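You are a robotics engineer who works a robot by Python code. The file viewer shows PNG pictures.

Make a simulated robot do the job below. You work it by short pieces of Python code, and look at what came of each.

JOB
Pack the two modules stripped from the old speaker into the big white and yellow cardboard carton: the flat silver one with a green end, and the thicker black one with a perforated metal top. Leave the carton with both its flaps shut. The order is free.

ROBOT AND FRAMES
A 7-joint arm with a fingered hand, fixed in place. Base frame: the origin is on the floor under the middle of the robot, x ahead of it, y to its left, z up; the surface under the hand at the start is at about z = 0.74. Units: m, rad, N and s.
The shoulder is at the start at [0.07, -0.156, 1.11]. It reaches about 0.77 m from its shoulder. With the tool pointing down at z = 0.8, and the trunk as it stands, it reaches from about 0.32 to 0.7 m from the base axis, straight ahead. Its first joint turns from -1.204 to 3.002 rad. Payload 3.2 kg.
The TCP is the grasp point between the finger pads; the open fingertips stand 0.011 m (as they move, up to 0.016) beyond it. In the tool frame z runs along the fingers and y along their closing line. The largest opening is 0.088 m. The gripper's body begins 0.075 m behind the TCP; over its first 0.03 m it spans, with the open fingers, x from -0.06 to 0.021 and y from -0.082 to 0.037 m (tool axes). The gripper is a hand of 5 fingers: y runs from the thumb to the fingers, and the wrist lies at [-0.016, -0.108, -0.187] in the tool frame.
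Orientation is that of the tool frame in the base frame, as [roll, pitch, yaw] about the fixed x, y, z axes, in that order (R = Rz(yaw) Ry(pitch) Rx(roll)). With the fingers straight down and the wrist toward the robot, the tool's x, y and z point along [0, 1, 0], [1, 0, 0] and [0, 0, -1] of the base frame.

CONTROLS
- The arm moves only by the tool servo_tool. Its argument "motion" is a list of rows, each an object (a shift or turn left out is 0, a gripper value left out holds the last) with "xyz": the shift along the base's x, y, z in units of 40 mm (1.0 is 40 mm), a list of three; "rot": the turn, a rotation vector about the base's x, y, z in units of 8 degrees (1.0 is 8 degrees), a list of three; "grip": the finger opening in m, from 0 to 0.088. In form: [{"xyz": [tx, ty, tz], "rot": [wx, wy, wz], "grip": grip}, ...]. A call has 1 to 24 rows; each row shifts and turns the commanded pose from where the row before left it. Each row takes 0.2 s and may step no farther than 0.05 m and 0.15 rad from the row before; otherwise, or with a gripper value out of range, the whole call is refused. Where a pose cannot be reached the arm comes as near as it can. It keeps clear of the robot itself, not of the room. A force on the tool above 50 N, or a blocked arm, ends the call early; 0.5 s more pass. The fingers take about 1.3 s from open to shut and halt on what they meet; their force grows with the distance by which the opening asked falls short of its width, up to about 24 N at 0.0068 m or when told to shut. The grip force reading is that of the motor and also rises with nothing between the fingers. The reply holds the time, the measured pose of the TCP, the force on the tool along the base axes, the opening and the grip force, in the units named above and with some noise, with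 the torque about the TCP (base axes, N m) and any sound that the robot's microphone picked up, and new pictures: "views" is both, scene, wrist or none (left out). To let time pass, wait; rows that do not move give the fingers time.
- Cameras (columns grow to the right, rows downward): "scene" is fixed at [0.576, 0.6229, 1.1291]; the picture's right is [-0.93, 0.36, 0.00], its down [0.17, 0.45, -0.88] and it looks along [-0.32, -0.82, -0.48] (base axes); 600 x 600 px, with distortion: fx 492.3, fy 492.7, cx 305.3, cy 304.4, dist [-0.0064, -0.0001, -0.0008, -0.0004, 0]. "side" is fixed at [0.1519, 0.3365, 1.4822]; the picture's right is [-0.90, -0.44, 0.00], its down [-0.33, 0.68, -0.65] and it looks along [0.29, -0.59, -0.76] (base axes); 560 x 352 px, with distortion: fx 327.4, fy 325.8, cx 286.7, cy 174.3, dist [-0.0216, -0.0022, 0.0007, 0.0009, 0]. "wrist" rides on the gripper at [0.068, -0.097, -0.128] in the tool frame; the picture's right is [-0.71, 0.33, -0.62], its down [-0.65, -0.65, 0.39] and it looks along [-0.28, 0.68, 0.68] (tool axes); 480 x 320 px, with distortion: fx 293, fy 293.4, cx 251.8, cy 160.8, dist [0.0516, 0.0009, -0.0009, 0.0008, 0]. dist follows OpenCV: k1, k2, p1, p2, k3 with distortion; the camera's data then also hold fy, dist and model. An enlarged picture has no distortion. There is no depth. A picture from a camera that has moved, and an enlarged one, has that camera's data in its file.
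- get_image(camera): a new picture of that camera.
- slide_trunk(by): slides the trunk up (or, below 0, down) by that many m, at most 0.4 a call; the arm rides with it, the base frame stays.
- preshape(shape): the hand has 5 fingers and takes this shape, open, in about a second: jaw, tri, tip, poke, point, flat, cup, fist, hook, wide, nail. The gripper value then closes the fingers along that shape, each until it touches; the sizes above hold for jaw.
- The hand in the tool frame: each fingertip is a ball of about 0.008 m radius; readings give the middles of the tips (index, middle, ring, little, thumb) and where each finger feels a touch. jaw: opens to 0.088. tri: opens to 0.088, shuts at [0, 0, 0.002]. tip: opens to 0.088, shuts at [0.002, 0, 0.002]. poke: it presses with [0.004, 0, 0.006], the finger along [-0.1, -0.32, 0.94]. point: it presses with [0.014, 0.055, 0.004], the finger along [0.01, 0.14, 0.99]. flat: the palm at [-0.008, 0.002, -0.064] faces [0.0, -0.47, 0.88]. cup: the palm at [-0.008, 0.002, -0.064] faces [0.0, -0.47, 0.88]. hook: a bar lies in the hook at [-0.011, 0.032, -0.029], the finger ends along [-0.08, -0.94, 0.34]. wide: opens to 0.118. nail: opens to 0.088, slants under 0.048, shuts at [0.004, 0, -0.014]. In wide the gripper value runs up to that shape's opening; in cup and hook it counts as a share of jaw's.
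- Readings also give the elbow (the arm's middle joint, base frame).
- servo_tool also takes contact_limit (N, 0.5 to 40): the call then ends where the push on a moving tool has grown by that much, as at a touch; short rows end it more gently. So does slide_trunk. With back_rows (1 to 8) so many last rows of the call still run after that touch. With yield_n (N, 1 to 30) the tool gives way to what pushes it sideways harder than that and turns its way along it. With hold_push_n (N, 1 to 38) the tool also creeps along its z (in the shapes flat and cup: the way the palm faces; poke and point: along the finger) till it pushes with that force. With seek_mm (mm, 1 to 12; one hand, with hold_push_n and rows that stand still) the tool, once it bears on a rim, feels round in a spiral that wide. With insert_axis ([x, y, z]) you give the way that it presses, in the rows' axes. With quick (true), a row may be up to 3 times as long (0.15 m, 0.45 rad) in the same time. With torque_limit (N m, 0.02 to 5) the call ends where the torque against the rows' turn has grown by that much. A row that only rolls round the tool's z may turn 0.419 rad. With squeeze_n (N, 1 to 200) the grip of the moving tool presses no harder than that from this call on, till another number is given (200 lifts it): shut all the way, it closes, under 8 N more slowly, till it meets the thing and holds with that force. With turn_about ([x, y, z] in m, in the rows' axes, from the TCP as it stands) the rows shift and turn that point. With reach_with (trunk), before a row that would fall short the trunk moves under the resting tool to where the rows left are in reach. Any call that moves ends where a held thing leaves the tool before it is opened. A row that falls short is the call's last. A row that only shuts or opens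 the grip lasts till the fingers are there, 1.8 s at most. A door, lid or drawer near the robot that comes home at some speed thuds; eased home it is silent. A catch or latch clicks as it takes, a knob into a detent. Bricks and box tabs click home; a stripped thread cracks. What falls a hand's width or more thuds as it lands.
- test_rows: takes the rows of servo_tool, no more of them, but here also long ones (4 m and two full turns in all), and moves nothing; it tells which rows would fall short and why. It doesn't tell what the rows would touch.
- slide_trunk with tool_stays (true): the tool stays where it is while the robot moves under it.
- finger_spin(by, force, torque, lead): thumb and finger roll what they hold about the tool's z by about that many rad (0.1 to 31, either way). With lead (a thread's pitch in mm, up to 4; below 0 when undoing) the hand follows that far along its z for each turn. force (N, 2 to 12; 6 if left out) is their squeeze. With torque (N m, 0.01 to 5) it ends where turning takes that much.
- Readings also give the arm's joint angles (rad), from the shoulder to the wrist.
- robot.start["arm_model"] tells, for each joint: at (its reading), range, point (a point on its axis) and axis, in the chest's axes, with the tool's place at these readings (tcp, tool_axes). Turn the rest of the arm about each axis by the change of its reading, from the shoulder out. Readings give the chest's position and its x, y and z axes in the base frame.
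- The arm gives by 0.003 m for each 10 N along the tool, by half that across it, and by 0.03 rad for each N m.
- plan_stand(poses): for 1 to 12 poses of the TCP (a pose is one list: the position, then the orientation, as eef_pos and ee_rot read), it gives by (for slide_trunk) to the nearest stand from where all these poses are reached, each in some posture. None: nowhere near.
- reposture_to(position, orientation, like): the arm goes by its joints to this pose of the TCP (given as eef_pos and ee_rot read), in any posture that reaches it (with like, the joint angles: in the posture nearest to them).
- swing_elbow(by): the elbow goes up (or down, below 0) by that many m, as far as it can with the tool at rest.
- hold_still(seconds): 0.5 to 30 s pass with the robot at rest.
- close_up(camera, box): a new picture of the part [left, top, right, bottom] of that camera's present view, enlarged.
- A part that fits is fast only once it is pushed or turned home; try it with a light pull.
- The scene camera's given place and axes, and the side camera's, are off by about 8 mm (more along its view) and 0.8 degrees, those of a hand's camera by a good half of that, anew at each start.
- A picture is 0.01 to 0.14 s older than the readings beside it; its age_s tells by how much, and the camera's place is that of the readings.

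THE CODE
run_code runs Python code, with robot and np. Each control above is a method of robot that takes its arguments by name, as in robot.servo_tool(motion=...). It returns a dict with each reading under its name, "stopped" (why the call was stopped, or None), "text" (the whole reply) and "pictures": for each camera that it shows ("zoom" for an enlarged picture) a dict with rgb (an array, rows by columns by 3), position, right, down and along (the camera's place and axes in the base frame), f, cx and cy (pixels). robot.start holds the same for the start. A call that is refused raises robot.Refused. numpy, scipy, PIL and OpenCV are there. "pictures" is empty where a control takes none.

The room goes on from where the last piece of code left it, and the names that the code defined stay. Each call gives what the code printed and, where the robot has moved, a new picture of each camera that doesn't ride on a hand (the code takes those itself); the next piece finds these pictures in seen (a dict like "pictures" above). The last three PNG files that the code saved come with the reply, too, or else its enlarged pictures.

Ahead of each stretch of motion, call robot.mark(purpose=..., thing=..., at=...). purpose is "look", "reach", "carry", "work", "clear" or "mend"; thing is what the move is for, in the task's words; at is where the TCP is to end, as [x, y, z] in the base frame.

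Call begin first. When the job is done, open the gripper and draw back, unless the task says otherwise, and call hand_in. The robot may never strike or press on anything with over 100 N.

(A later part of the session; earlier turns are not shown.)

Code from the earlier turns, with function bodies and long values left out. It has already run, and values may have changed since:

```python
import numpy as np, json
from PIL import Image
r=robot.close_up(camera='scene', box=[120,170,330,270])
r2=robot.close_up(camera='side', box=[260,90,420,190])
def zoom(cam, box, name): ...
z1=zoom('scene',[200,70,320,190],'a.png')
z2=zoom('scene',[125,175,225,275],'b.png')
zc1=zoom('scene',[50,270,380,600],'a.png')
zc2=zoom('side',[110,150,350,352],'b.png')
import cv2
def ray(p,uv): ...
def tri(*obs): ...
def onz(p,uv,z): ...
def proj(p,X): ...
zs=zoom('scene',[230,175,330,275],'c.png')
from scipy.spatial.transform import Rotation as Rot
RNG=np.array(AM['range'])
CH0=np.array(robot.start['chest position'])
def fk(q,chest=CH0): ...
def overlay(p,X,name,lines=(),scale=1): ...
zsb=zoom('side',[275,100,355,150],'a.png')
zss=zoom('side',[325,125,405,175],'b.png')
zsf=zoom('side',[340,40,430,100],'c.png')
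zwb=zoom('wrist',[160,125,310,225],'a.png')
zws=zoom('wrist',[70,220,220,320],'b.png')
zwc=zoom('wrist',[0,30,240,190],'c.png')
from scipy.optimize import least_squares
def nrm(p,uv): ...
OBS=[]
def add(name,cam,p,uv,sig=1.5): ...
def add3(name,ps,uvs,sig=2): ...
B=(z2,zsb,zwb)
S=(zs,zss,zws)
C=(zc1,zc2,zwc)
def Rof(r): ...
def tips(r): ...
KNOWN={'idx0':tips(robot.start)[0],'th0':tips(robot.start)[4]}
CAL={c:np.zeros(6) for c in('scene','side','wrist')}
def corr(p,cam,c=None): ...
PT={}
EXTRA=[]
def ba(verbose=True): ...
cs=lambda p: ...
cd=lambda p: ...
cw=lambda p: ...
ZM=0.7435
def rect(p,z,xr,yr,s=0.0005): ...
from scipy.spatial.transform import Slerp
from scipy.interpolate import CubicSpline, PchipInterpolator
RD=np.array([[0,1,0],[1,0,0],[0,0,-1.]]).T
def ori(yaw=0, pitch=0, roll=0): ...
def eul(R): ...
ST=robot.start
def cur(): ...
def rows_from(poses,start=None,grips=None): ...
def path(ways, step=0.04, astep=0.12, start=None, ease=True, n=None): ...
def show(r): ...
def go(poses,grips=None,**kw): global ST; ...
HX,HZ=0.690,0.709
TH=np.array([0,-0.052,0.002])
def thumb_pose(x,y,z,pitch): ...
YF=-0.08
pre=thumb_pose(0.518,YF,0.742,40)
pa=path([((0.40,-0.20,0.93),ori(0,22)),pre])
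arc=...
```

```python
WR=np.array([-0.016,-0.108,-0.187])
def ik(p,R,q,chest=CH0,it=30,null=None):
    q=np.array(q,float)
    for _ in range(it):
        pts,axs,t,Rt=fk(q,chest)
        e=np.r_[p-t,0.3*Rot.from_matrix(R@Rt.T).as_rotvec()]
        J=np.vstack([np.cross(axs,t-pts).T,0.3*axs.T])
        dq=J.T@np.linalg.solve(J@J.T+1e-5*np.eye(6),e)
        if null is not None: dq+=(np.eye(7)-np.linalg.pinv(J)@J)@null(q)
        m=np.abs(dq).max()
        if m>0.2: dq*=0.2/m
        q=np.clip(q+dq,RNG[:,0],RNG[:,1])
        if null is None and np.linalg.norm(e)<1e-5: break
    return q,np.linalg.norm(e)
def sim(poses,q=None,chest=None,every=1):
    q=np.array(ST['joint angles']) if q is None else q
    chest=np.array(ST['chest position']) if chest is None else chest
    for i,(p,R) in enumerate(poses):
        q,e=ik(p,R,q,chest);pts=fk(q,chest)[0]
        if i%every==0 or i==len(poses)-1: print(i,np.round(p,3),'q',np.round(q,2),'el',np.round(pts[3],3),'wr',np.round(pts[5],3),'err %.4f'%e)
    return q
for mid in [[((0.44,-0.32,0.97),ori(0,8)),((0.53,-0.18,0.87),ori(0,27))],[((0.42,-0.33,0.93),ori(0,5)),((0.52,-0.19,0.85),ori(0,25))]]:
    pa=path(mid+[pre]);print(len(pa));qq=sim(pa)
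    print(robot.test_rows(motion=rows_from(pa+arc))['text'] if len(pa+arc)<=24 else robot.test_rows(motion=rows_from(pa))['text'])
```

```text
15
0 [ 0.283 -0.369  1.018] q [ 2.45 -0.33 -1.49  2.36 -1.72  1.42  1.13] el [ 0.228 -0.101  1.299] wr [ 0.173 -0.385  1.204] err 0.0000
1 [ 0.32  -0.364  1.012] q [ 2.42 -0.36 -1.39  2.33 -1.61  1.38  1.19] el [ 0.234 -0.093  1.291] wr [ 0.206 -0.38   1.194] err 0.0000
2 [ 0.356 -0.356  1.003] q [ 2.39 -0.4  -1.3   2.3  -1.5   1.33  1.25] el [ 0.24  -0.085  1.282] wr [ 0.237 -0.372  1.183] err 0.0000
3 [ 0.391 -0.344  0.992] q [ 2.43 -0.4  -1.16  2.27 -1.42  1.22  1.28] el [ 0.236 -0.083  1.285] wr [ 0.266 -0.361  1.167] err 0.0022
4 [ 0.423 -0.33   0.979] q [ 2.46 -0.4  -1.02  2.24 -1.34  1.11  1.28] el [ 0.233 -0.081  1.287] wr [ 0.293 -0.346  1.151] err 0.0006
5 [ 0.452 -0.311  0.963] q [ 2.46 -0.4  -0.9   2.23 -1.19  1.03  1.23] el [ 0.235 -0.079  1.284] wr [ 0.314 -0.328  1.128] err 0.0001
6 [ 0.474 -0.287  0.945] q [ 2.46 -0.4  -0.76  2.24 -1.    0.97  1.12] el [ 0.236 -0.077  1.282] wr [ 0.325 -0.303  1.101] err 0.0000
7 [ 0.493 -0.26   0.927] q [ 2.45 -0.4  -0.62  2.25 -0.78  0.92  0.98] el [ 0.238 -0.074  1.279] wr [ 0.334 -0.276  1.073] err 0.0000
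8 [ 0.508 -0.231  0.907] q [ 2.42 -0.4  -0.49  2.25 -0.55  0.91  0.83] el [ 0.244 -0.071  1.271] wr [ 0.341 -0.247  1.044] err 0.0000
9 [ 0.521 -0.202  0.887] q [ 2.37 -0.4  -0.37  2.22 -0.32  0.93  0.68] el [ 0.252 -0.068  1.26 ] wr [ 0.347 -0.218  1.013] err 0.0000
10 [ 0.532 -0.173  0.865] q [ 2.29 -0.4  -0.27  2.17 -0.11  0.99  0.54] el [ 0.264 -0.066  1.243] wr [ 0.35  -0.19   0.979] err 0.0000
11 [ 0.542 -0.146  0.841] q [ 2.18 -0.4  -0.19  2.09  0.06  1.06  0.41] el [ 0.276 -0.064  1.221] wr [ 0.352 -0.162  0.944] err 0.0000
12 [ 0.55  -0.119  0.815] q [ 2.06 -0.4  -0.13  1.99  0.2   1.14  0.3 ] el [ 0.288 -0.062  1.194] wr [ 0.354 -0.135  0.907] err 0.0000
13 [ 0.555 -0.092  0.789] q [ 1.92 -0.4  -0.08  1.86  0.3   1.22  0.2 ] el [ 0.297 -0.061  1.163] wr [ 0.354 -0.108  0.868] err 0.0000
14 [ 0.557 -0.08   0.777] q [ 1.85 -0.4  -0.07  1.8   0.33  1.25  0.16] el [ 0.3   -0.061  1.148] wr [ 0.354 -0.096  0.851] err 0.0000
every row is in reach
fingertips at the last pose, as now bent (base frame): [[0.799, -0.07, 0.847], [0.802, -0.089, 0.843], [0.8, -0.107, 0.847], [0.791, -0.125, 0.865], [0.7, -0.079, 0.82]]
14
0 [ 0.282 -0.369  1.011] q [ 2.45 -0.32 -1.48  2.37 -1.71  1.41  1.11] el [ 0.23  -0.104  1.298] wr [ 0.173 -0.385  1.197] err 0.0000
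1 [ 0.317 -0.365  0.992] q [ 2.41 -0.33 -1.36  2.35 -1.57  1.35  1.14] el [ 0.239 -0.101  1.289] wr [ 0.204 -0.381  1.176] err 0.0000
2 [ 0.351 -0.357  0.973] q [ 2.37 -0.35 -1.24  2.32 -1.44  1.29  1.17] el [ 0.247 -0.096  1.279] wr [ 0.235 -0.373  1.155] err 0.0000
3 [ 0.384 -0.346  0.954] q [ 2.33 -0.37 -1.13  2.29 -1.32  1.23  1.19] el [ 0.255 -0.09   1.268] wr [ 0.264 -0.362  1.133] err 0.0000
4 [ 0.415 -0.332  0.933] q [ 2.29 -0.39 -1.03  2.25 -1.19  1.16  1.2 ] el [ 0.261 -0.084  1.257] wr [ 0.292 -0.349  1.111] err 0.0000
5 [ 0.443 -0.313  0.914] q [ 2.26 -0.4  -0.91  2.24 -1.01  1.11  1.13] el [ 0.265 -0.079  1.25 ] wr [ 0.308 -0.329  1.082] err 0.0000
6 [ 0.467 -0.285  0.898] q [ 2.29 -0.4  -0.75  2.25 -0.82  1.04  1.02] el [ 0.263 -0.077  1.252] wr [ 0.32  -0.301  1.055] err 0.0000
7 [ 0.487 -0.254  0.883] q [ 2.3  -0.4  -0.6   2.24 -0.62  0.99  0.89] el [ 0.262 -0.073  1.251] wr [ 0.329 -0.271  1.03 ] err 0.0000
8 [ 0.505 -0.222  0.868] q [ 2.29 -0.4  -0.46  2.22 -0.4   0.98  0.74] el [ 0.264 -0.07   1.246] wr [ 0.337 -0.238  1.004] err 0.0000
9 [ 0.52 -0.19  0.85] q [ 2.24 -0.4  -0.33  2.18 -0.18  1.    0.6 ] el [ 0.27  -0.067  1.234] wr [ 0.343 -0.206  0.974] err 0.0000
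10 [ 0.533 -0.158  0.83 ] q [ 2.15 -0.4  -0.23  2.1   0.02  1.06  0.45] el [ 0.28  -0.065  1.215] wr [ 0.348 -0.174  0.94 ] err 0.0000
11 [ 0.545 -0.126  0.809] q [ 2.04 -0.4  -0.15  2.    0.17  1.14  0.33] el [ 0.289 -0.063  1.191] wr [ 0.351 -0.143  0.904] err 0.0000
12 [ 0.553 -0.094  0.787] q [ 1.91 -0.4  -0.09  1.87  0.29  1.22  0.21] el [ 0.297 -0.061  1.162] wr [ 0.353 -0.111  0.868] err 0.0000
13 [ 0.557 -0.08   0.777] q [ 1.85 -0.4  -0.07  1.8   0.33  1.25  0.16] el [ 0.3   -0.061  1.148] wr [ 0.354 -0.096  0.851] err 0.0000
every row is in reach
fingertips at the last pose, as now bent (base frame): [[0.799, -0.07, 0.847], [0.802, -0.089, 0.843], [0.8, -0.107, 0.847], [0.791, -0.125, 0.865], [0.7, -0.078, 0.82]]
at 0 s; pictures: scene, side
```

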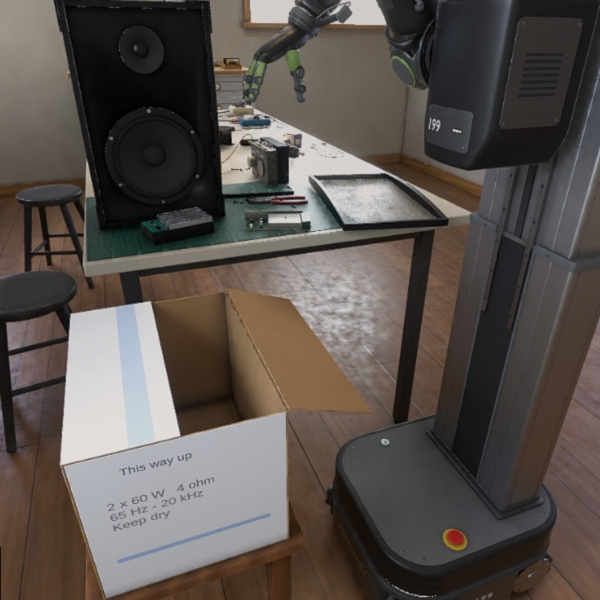

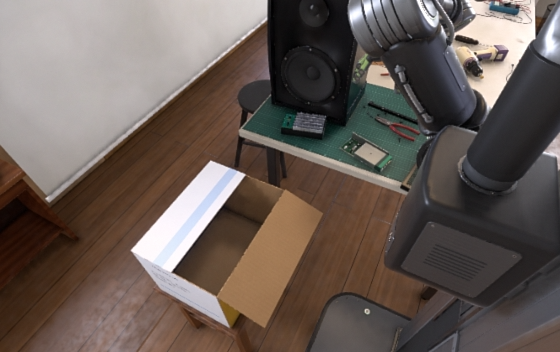

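```python
pa=path([((0.42,-0.33,0.93),ori(0,5)),((0.52,-0.19,0.85),ori(0,25)),pre])
robot.mark(purpose='reach',thing='shut flap of the carton',at=[float(v) for v in pre[0]])
go(pa,views='both');ST1=ST
W1=ST['pictures']['wrist'];Image.fromarray(W1['rgb']).resize((960,640),Image.LANCZOS).save('a.png')
y1=zoom('scene',[90,130,390,430],'b.png')
y2=zoom('side',[170,90,410,290],'c.png')
```

```text
clock: 3.9
eef_pos: [0.558, -0.0795, 0.7786]
ee_rot: [2.444, -0.004, 1.568]
wrist_force: [-0.1, 0.1, -0.3]
ft_torque: [-0.03, 0.01, 0.01]
gripper_width: 0.0878
gripper_force: 0.1
shape: jaw
fingertips: [[0.0081, 0.0507, -0.0015], [-0.0093, 0.0518, 0.0032], [-0.0274, 0.0506, -0.0012], [-0.046, 0.0469, -0.02], [-0.0003, -0.0521, 0.0019]]
joint angles: [1.871, -0.154, 0.091, 1.812, 0.187, 1.295, -0.051]
elbow: [0.3126, -0.1131, 1.1525]
joints allow a turn about the tool's z of: [4.887, -1.222]
trunk travel left (down, up): [-0.736, 0.104]
chest position: [0.0009, -0.0004, 1.1076]
chest axes: [[1.0, 0.0, -0.0008], [0.0, 1.0, 0.0007], [0.0008, -0.0007, 1.0]]
b.png 2.00 times; it has an f, cx and cy of its own 983.3 430.6 348.3 (600, 600, 3)
c.png 1.73 times; it has an f, cx and cy of its own 566.8 274.4 147.5 (350, 560, 3)
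at 4 s; pictures: scene, side, a.png, b.png, c.png
```

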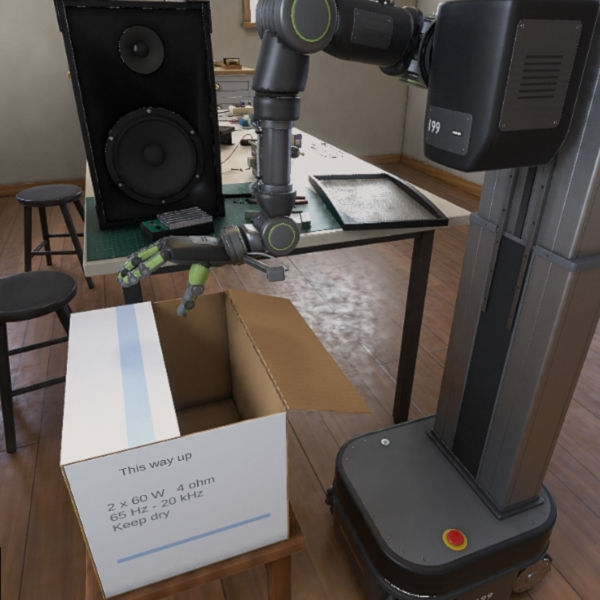

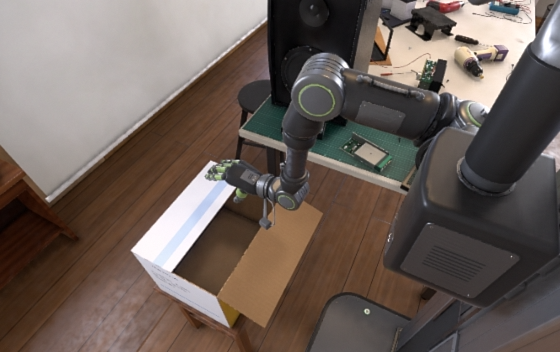

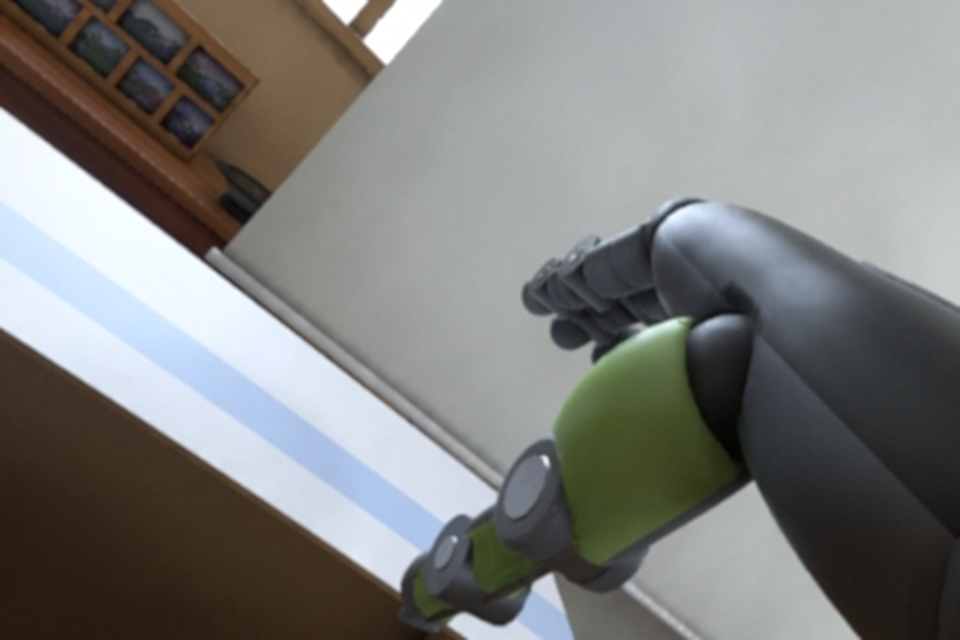

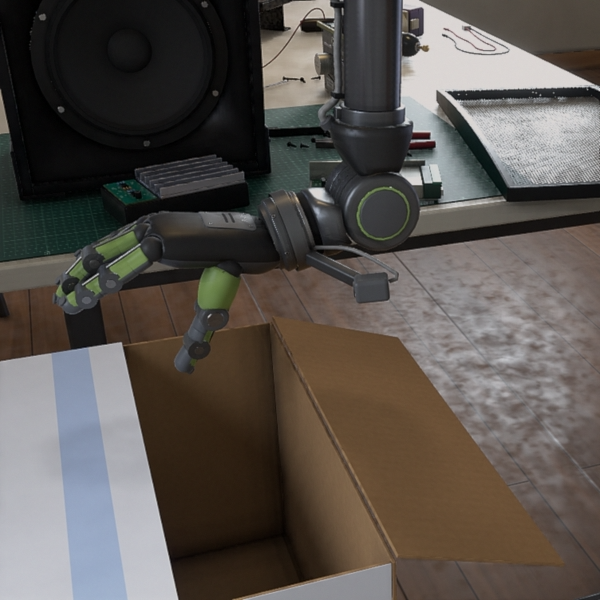

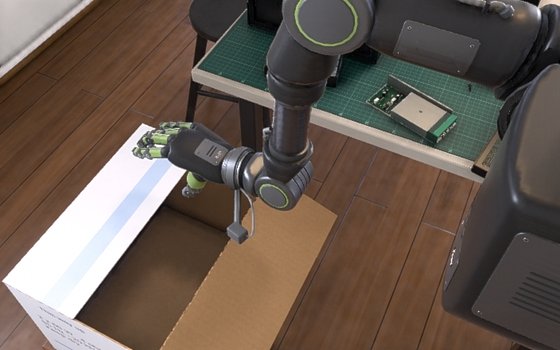

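```python
y3=zoom('side',[370,0,530,100],'a.png')
y4=zoom('scene',[110,215,230,335],'b.png')
y5=zoom('side',[195,145,315,235],'c.png')
```

```text
a.png 3.36 times; it has an f, cx and cy of its own 1101.4 -277.7 601.7 (350, 560, 3)
b.png 5.00 times; it has an f, cx and cy of its own 2459.8 976.3 446.5 (600, 600, 3)
c.png 3.86 times; it has an f, cx and cy of its own 1263.7 402.8 113.8 (350, 560, 3)
at 4 s; pictures: a.png, b.png, c.png
```

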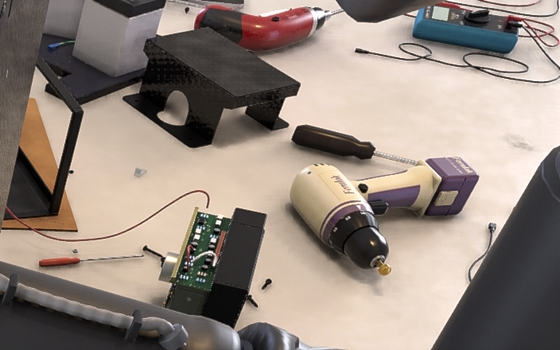

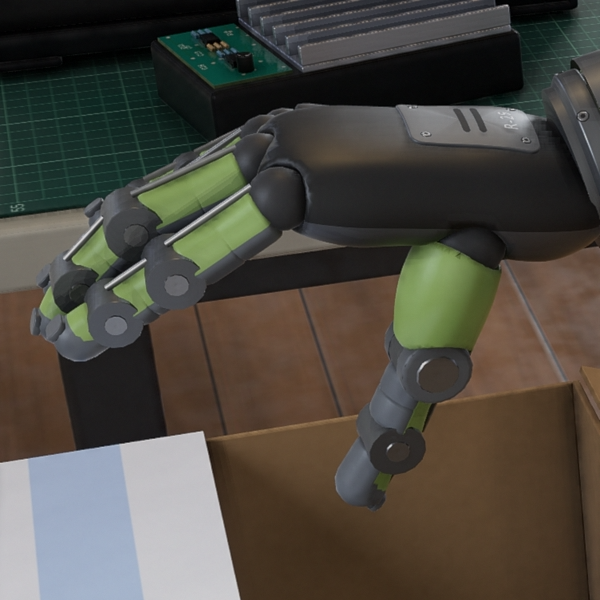

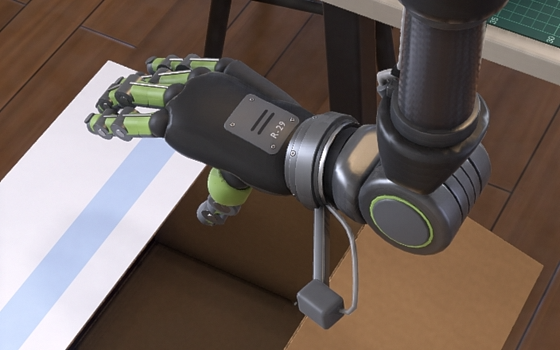

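```python
KNOWN['idx1']=tips(ST1)[0];KNOWN['th1']=tips(ST1)[4]
print(proj(cs(y4),[KNOWN['idx1'],KNOWN['th1']]),proj(cd(y5),[KNOWN['idx1'],KNOWN['th1']]))
add('idx1','scene',y4,(82,336),4);add('th1','scene',y4,(359,482),3);add('idx1','side',y5,(97,125),3);add('th1','side',y5,(207,213),3)
# fingertips in the wrist camera
add('idx1','wrist',W1,(270,148),2);add('th1','wrist',W1,(213,293.5),3)
print(proj(cw(W1),[KNOWN['idx1'],KNOWN['th1']]),proj(W1,[KNOWN['idx1'],KNOWN['th1']]))
ba()
for k in ['+x+y','+x-y','-x+y','-x-y','cl+y','cl-y','bot-x+y','flap+y','flap-y','n15','n45','finF+','finF-','finB+','finB-','screw']: print(k,PT[k])
E=[PT['cl-y']+(PT['cl+y']-PT['cl-y'])*t for t in (0.2,0.6)]+[PT['+x-y']+(PT['+x+y']-PT['+x-y'])*t for t in (0.2,0.95)]
overlay(cw(W1),E+list(tips(ST1)),'a.png',[(0,1),(2,3)],2)
pts=fk(np.array(ST['joint angles']),np.array(ST['chest position']));print(pts[0],pts[2])
overlay(cs(y1),list(pts[0])+[W1['position']],'b.png')
```

```text
[[ 68.4919 340.126 ]
 [358.0407 487.3471]] [[ 92.5476 125.0417]
 [204.6808 215.5934]]
[[270.3871 148.313 ]
 [216.5657 294.0633]] [[269.1338 148.7336]
 [211.3675 304.3941]]
cost 13.211428357614194 {'scene': array([-0.0026, -0.0007, -0.0072, -0.0042, -0.0044, -0.0093]), 'side': array([-0.0023,  0.0041, -0.002 , -0.002 , -0.0021, -0.0019]), 'wrist': array([-0.0001,  0.0007, -0.0094,  0.0001, -0.0032,  0.0011])}
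  big idx1 scene [-7.2973 -0.4453]
+x+y [0.6938 0.1631 0.7102]
+x-y [ 0.6946 -0.1981  0.7102]
-x+y [0.4267 0.1622 0.7054]
-x-y [ 0.426  -0.1974  0.7054]
cl+y [0.5621 0.1615 0.7082]
cl-y [ 0.5621 -0.1979  0.7101]
bot-x+y [0.4266 0.1623 0.4522]
flap+y [0.3004 0.1622 0.6663]
flap-y [ 0.2991 -0.1967  0.6665]
n15 [ 0.214  -0.3563  0.7417]
n45 [ 0.5145 -0.3532  0.7419]
finF+ [ 0.4945 -0.3913  0.7823]
finF- [ 0.4016 -0.4145  0.7821]
finB+ [ 0.512  -0.4617  0.7831]
finB- [ 0.4196 -0.486   0.7823]
screw [ 0.2346 -0.406   0.7617]
[[ 0.0707 -0.0891  1.108 ]
 [ 0.0707 -0.1547  1.1081]
 [ 0.1411 -0.1432  1.1298]
 [ 0.3133 -0.114   1.1537]
 [ 0.3455 -0.1044  1.0587]
 [ 0.3553 -0.0943  0.8534]
 [ 0.4089 -0.0944  0.841 ]] [ 0.5578 -0.0785  0.7793]
at 4 s; pictures: a.png, b.png
```

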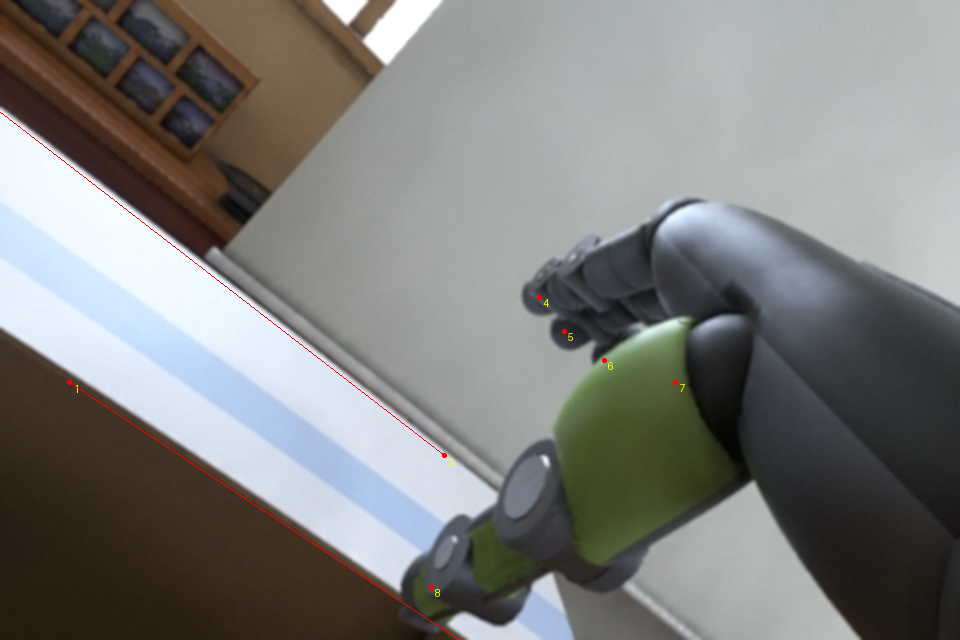

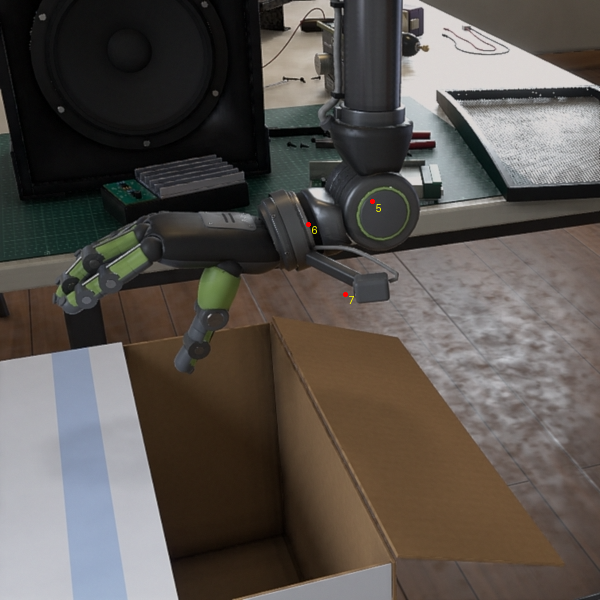

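```python
HX,HZ=0.692,0.709
def tp(x,z,pitch,g=0.088,y=None):
    R=ori(0,pitch);return np.array([x,YF if y is None else y,z])-R@np.array([0,-(g/2+0.0083),0.002]),R
D=tp(0.571,0.672,41)
pa=path([tp(0.540,0.698,40),tp(0.554,0.676,40.5),D],step=0.022)
robot.mark(purpose='reach',thing='edge of the shut flap',at=[float(v) for v in D[0]])
go(pa,views='wrist');print(tips(ST)[4])
Image.fromarray(ST['pictures']['wrist']['rgb']).resize((960,640),Image.LANCZOS).save('a.png')
y1=zoom('scene',[70,250,290,400],'b.png')
```

```text
clock: 5.5
eef_pos: [0.6084, -0.0808, 0.7061]
ee_rot: [2.429, 0.005, 1.568]
wrist_force: [0.4, -0.7, 0.4]
ft_torque: [-0.01, 0.0, -0.01]
gripper_width: 0.0878
gripper_force: 0.1
shape: jaw
fingertips: [[0.0081, 0.0507, -0.0015], [-0.0093, 0.0518, 0.0032], [-0.0274, 0.0506, -0.0012], [-0.046, 0.0469, -0.02], [-0.0003, -0.0521, 0.0019]]
joint angles: [1.522, -0.145, 0.031, 1.307, 0.164, 1.152, -0.079]
elbow: [0.3167, -0.1179, 1.0685]
joints allow a turn about the tool's z of: [6.283, -3.491]
trunk travel left (down, up): [-0.736, 0.104]
chest position: [0.0011, -0.0004, 1.1076]
chest axes: [[1.0, 0.0, -0.001], [0.0, 1.0, 0.0007], [0.001, -0.0007, 1.0]]
[ 0.5702 -0.0812  0.6706]
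b.png 2.72 times; it has an f, cx and cy of its own 1340.5 641.6 243.5 (600, 600, 3)
at 6 s; pictures: scene, side, a.png, b.png
```

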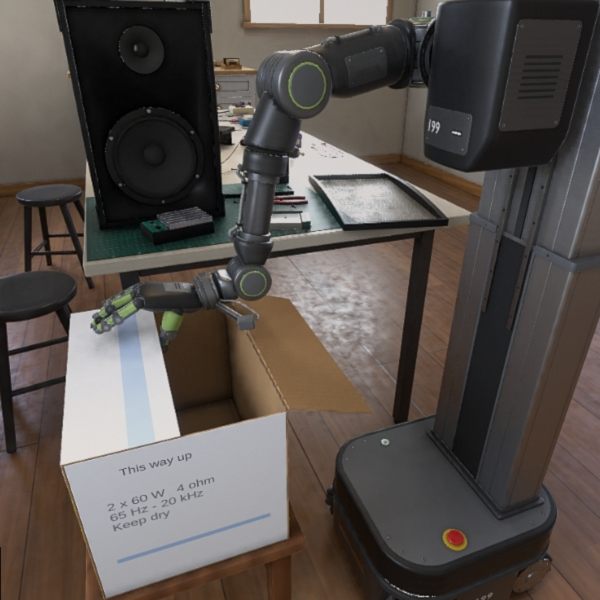

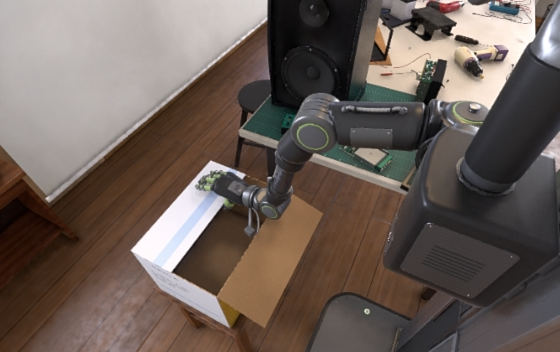

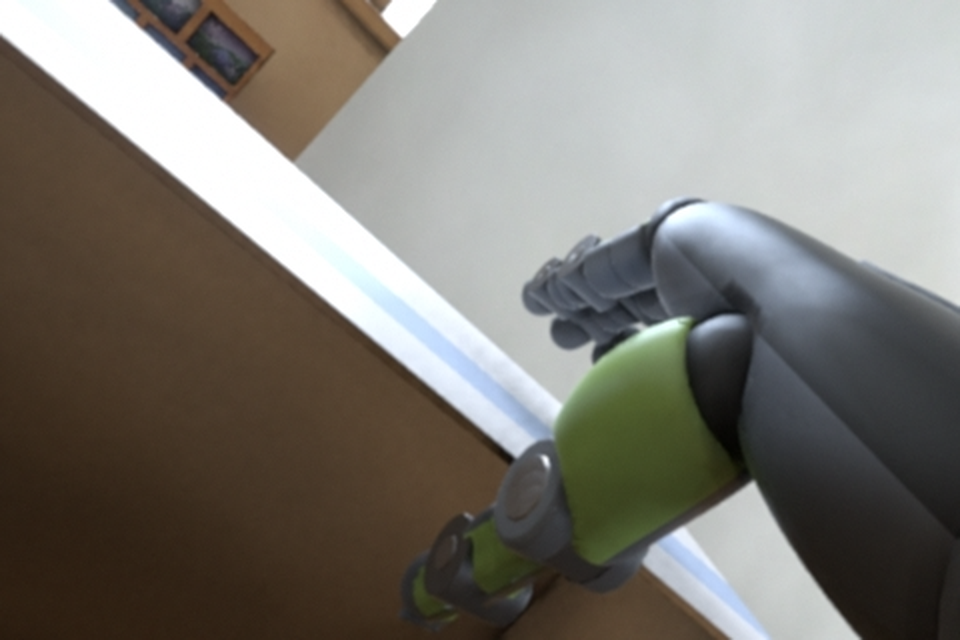

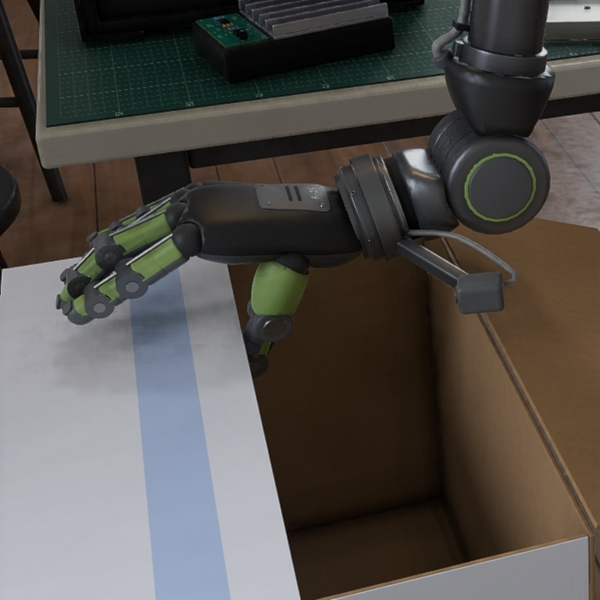

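```python
def pol(a,r,pitch,g=0.088):
    a=np.radians(a);return tp(HX-r*np.cos(a),HZ+r*np.sin(a),pitch,g)
w=[tp(0.5735,0.690,42.5),pol(0,0.116,44),pol(13,0.114,44),pol(26,0.111,42),pol(40,0.109,37)]
pa=path(w,step=0.018)
robot.mark(purpose='work',thing='lift the shut flap open',at=[float(v) for v in pol(94,0.105,12,0.026)[0]])
go(pa,views='wrist');print(tips(ST)[4])
Image.fromarray(ST['pictures']['wrist']['rgb']).resize((960,640),Image.LANCZOS).save('a.png')
```

```text
clock: 7.6
eef_pos: [0.6499, -0.079, 0.8147]
ee_rot: [2.49, -0.003, 1.577]
wrist_force: [1.1, 1.2, 0.0]
ft_torque: [0.0, 0.02, 0.0]
gripper_width: 0.0867
gripper_force: 0.1
shape: jaw
fingertips: [[0.0081, 0.0507, -0.0015], [-0.0093, 0.0518, 0.0032], [-0.0274, 0.0506, -0.0012], [-0.046, 0.0469, -0.02], [-0.0003, -0.0521, 0.0019]]
joint angles: [1.923, -0.129, 0.072, 1.527, 0.178, 0.911, -0.091]
elbow: [0.3121, -0.1212, 1.1695]
joints allow a turn about the tool's z of: [2.269, -2.618]
trunk travel left (down, up): [-0.736, 0.104]
chest position: [0.0012, -0.0004, 1.1076]
chest axes: [[1.0, 0.0, -0.0011], [0.0, 1.0, 0.0007], [0.0011, -0.0007, 1.0]]
[ 0.6096 -0.0795  0.7816]
at 8 s; pictures: scene, side, a.png
```

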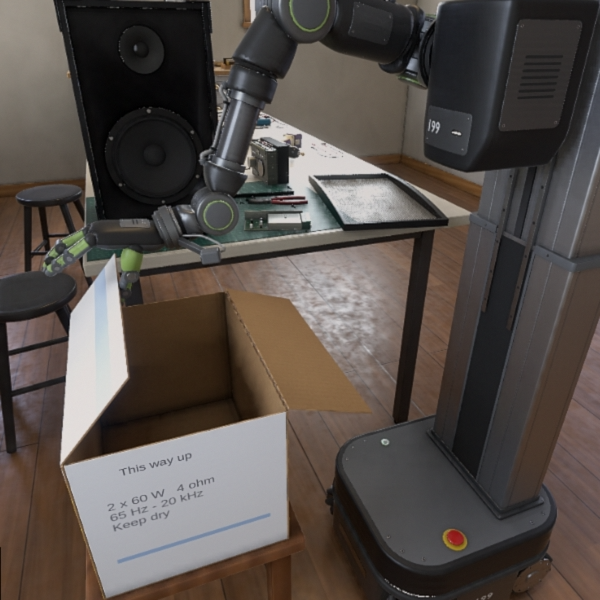

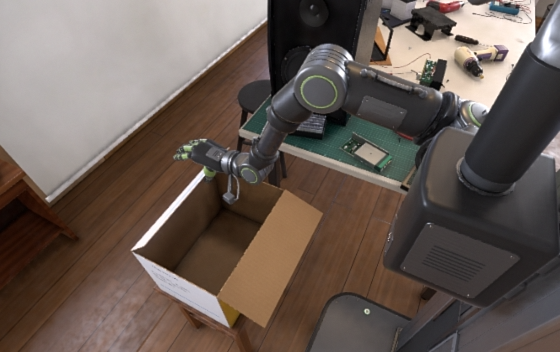

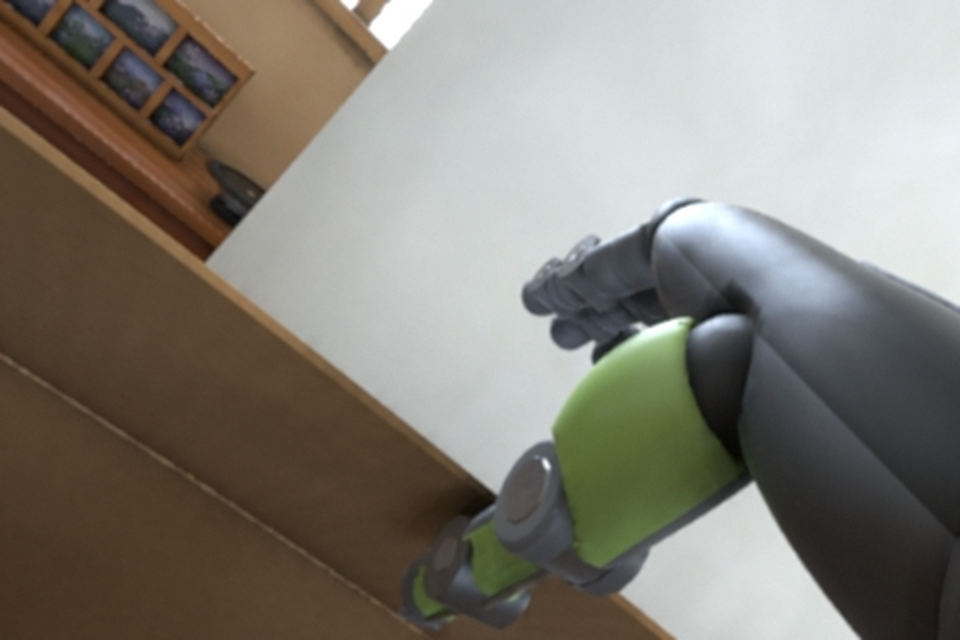

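```python
angs=[45,53,61,69,77,84,90,94,96]
pit=[35,31.5,28,24.5,21,18,15.5,14,13]
gs=[0.080,0.070,0.060,0.050,0.040,0.032,0.028,0.026,0.026]
rs=np.linspace(0.108,0.105,len(angs))
pa=[pol(a,r_,p_,g) for a,r_,p_,g in zip(angs,rs,pit,gs)]
go(pa,grips=gs,views='wrist');print(tips(ST))
Image.fromarray(ST['pictures']['wrist']['rgb']).resize((960,640),Image.LANCZOS).save('a.png')
y1=zoom('scene',[0,190,220,410],'b.png')
y2=zoom('side',[100,110,280,270],'c.png')
```

```text
clock: 9.9
eef_pos: [0.7227, -0.0791, 0.8191]
ee_rot: [2.919, 0.001, 1.572]
wrist_force: [-0.3, 0.0, 0.0]
ft_torque: [0.01, 0.02, 0.04]
gripper_width: 0.0235
gripper_force: 0.0
shape: jaw
fingertips: [[0.0091, 0.0164, 0.002], [-0.0102, 0.0169, 0.0027], [-0.0281, 0.0202, 0.0008], [-0.0438, 0.0219, -0.0116], [0.0007, -0.0184, 0.0009]]
joint angles: [1.775, -0.258, -0.257, 0.85, 0.522, -0.093, -0.164]
elbow: [0.3139, -0.0998, 1.1323]
joints allow a turn about the tool's z of: [0.0, -0.524]
trunk travel left (down, up): [-0.736, 0.104]
chest position: [0.0013, -0.0002, 1.1076]
chest axes: [[1.0, 0.0, -0.0012], [0.0, 1.0, 0.0006], [0.0012, -0.0006, 1.0]]
[[ 0.7391 -0.07    0.8208]
 [ 0.7398 -0.0893  0.8202]
 [ 0.7426 -0.1072  0.8228]
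 [ 0.7416 -0.1229  0.8353]
 [ 0.705  -0.0784  0.8142]]
b.png 2.72 times; it has an f, cx and cy of its own 1338.0 831.7 311.3 (600, 600, 3)
c.png 2.16 times; it has an f, cx and cy of its own 706.0 490.5 140.7 (350, 560, 3)
at 10 s; pictures: scene, side, a.png, b.png, c.png
```

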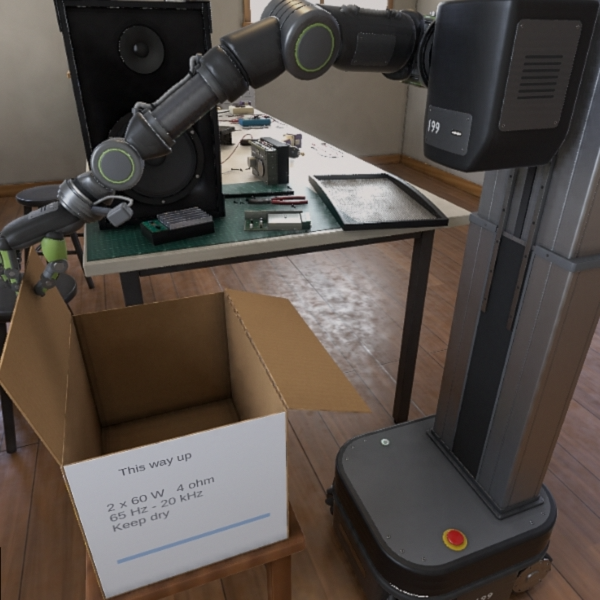

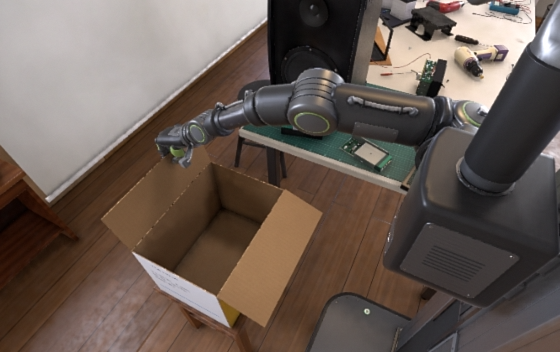

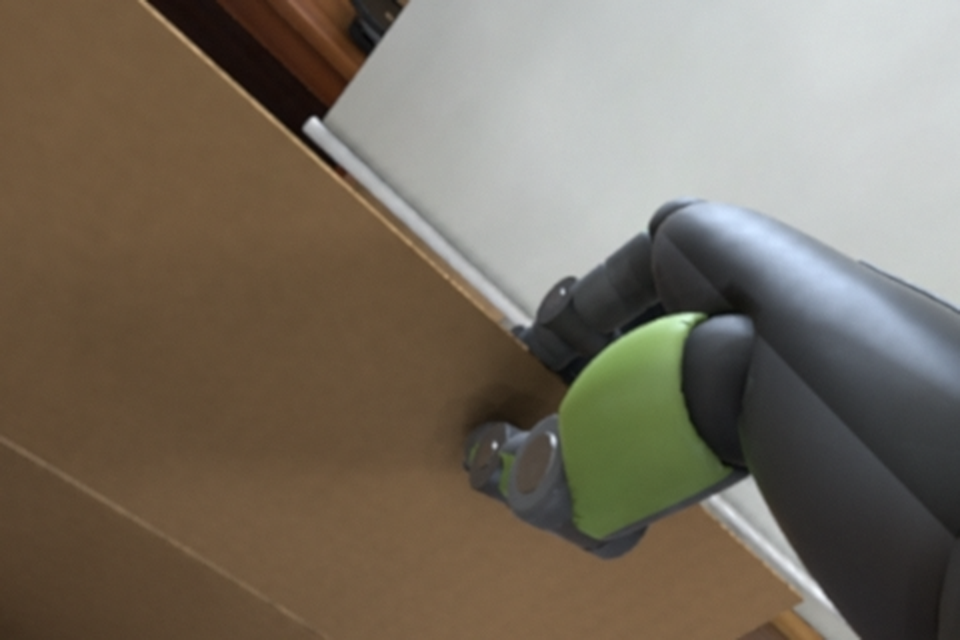

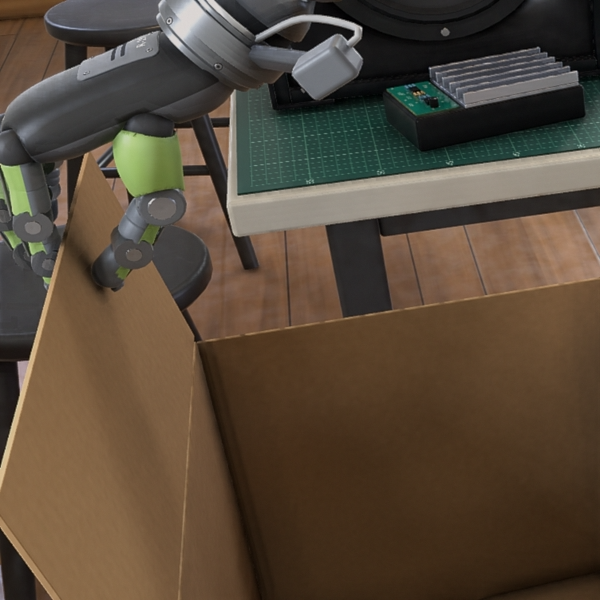

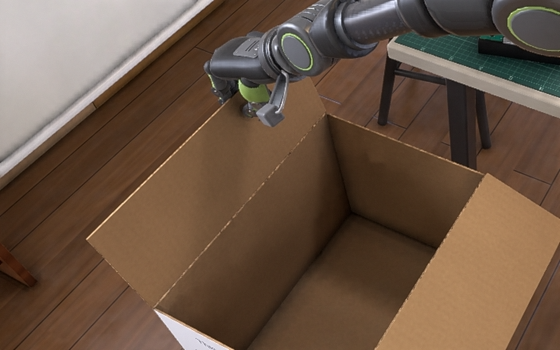

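```python
def ony(p,uv,y):
    o,d=ray(p,uv);return o+d*(y-o[1])/d[1]
a=ony(cs(y1),(88,151),-0.198);b=ony(cd(y2),(87,238),0.162)
h1=ony(cs(y1),(195,343),-0.198);h2=ony(cd(y2),(154,308),0.162)
print(a,b,h1,h2)
for e,h in((a,h1),(b,h2)): print(np.degrees(np.arctan2(e[2]-h[2],h[0]-e[0])),np.linalg.norm(e-h))
y3=zoom('scene',[0,230,100,330],'a.png')
y4=zoom('wrist',[200,130,350,270],'b.png')
r_=robot.hold_still(seconds=1.0);print(r_['text'])
y5=zoom('scene',[0,230,100,330],'c.png')
```

```text
[ 0.724  -0.198   0.8398] [0.7253 0.162  0.8391] [ 0.6946 -0.198   0.7058] [0.6925 0.162  0.7086]
102.35994795795214 0.1371177437764823
104.0673724522747 0.13461300318940214
a.png 5.97 times; it has an f, cx and cy of its own 2941.0 1827.2 445.0 (600, 600, 3)
b.png 2.30 times; it has an f, cx and cy of its own 674.1 187.3 70.6 (320, 480, 3)
clock: 10.9
eef_pos: [0.7228, -0.0794, 0.8187]
ee_rot: [2.917, 0.001, 1.572]
wrist_force: [1.1, 0.3, 0.2]
mean force: [-0.22, 0.26, -0.16]
ft_torque: [-0.01, -0.03, 0.0]
gripper_width: 0.0254
gripper_force: 0.2
shape: jaw
fingertips: [[0.0088, 0.0214, 0.003], [-0.0102, 0.0208, 0.0021], [-0.028, 0.0213, 0.0015], [-0.0438, 0.0219, -0.0116], [0.0009, -0.0208, 0.0026]]
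joint angles: [1.775, -0.257, -0.253, 0.852, 0.52, -0.087, -0.164]
elbow: [0.3139, -0.0998, 1.1323]
trunk travel left (down, up): [-0.736, 0.104]
chest position: [0.0014, -0.0006, 1.1065]
chest axes: [[1.0, 0.0, -0.0013], [0.0, 1.0, 0.0006], [0.0013, -0.0006, 1.0]]
c.png 5.97 times; it has an f, cx and cy of its own 2941.0 1827.2 445.0 (600, 600, 3)
at 11 s; pictures: scene, side, a.png, b.png, c.png
```

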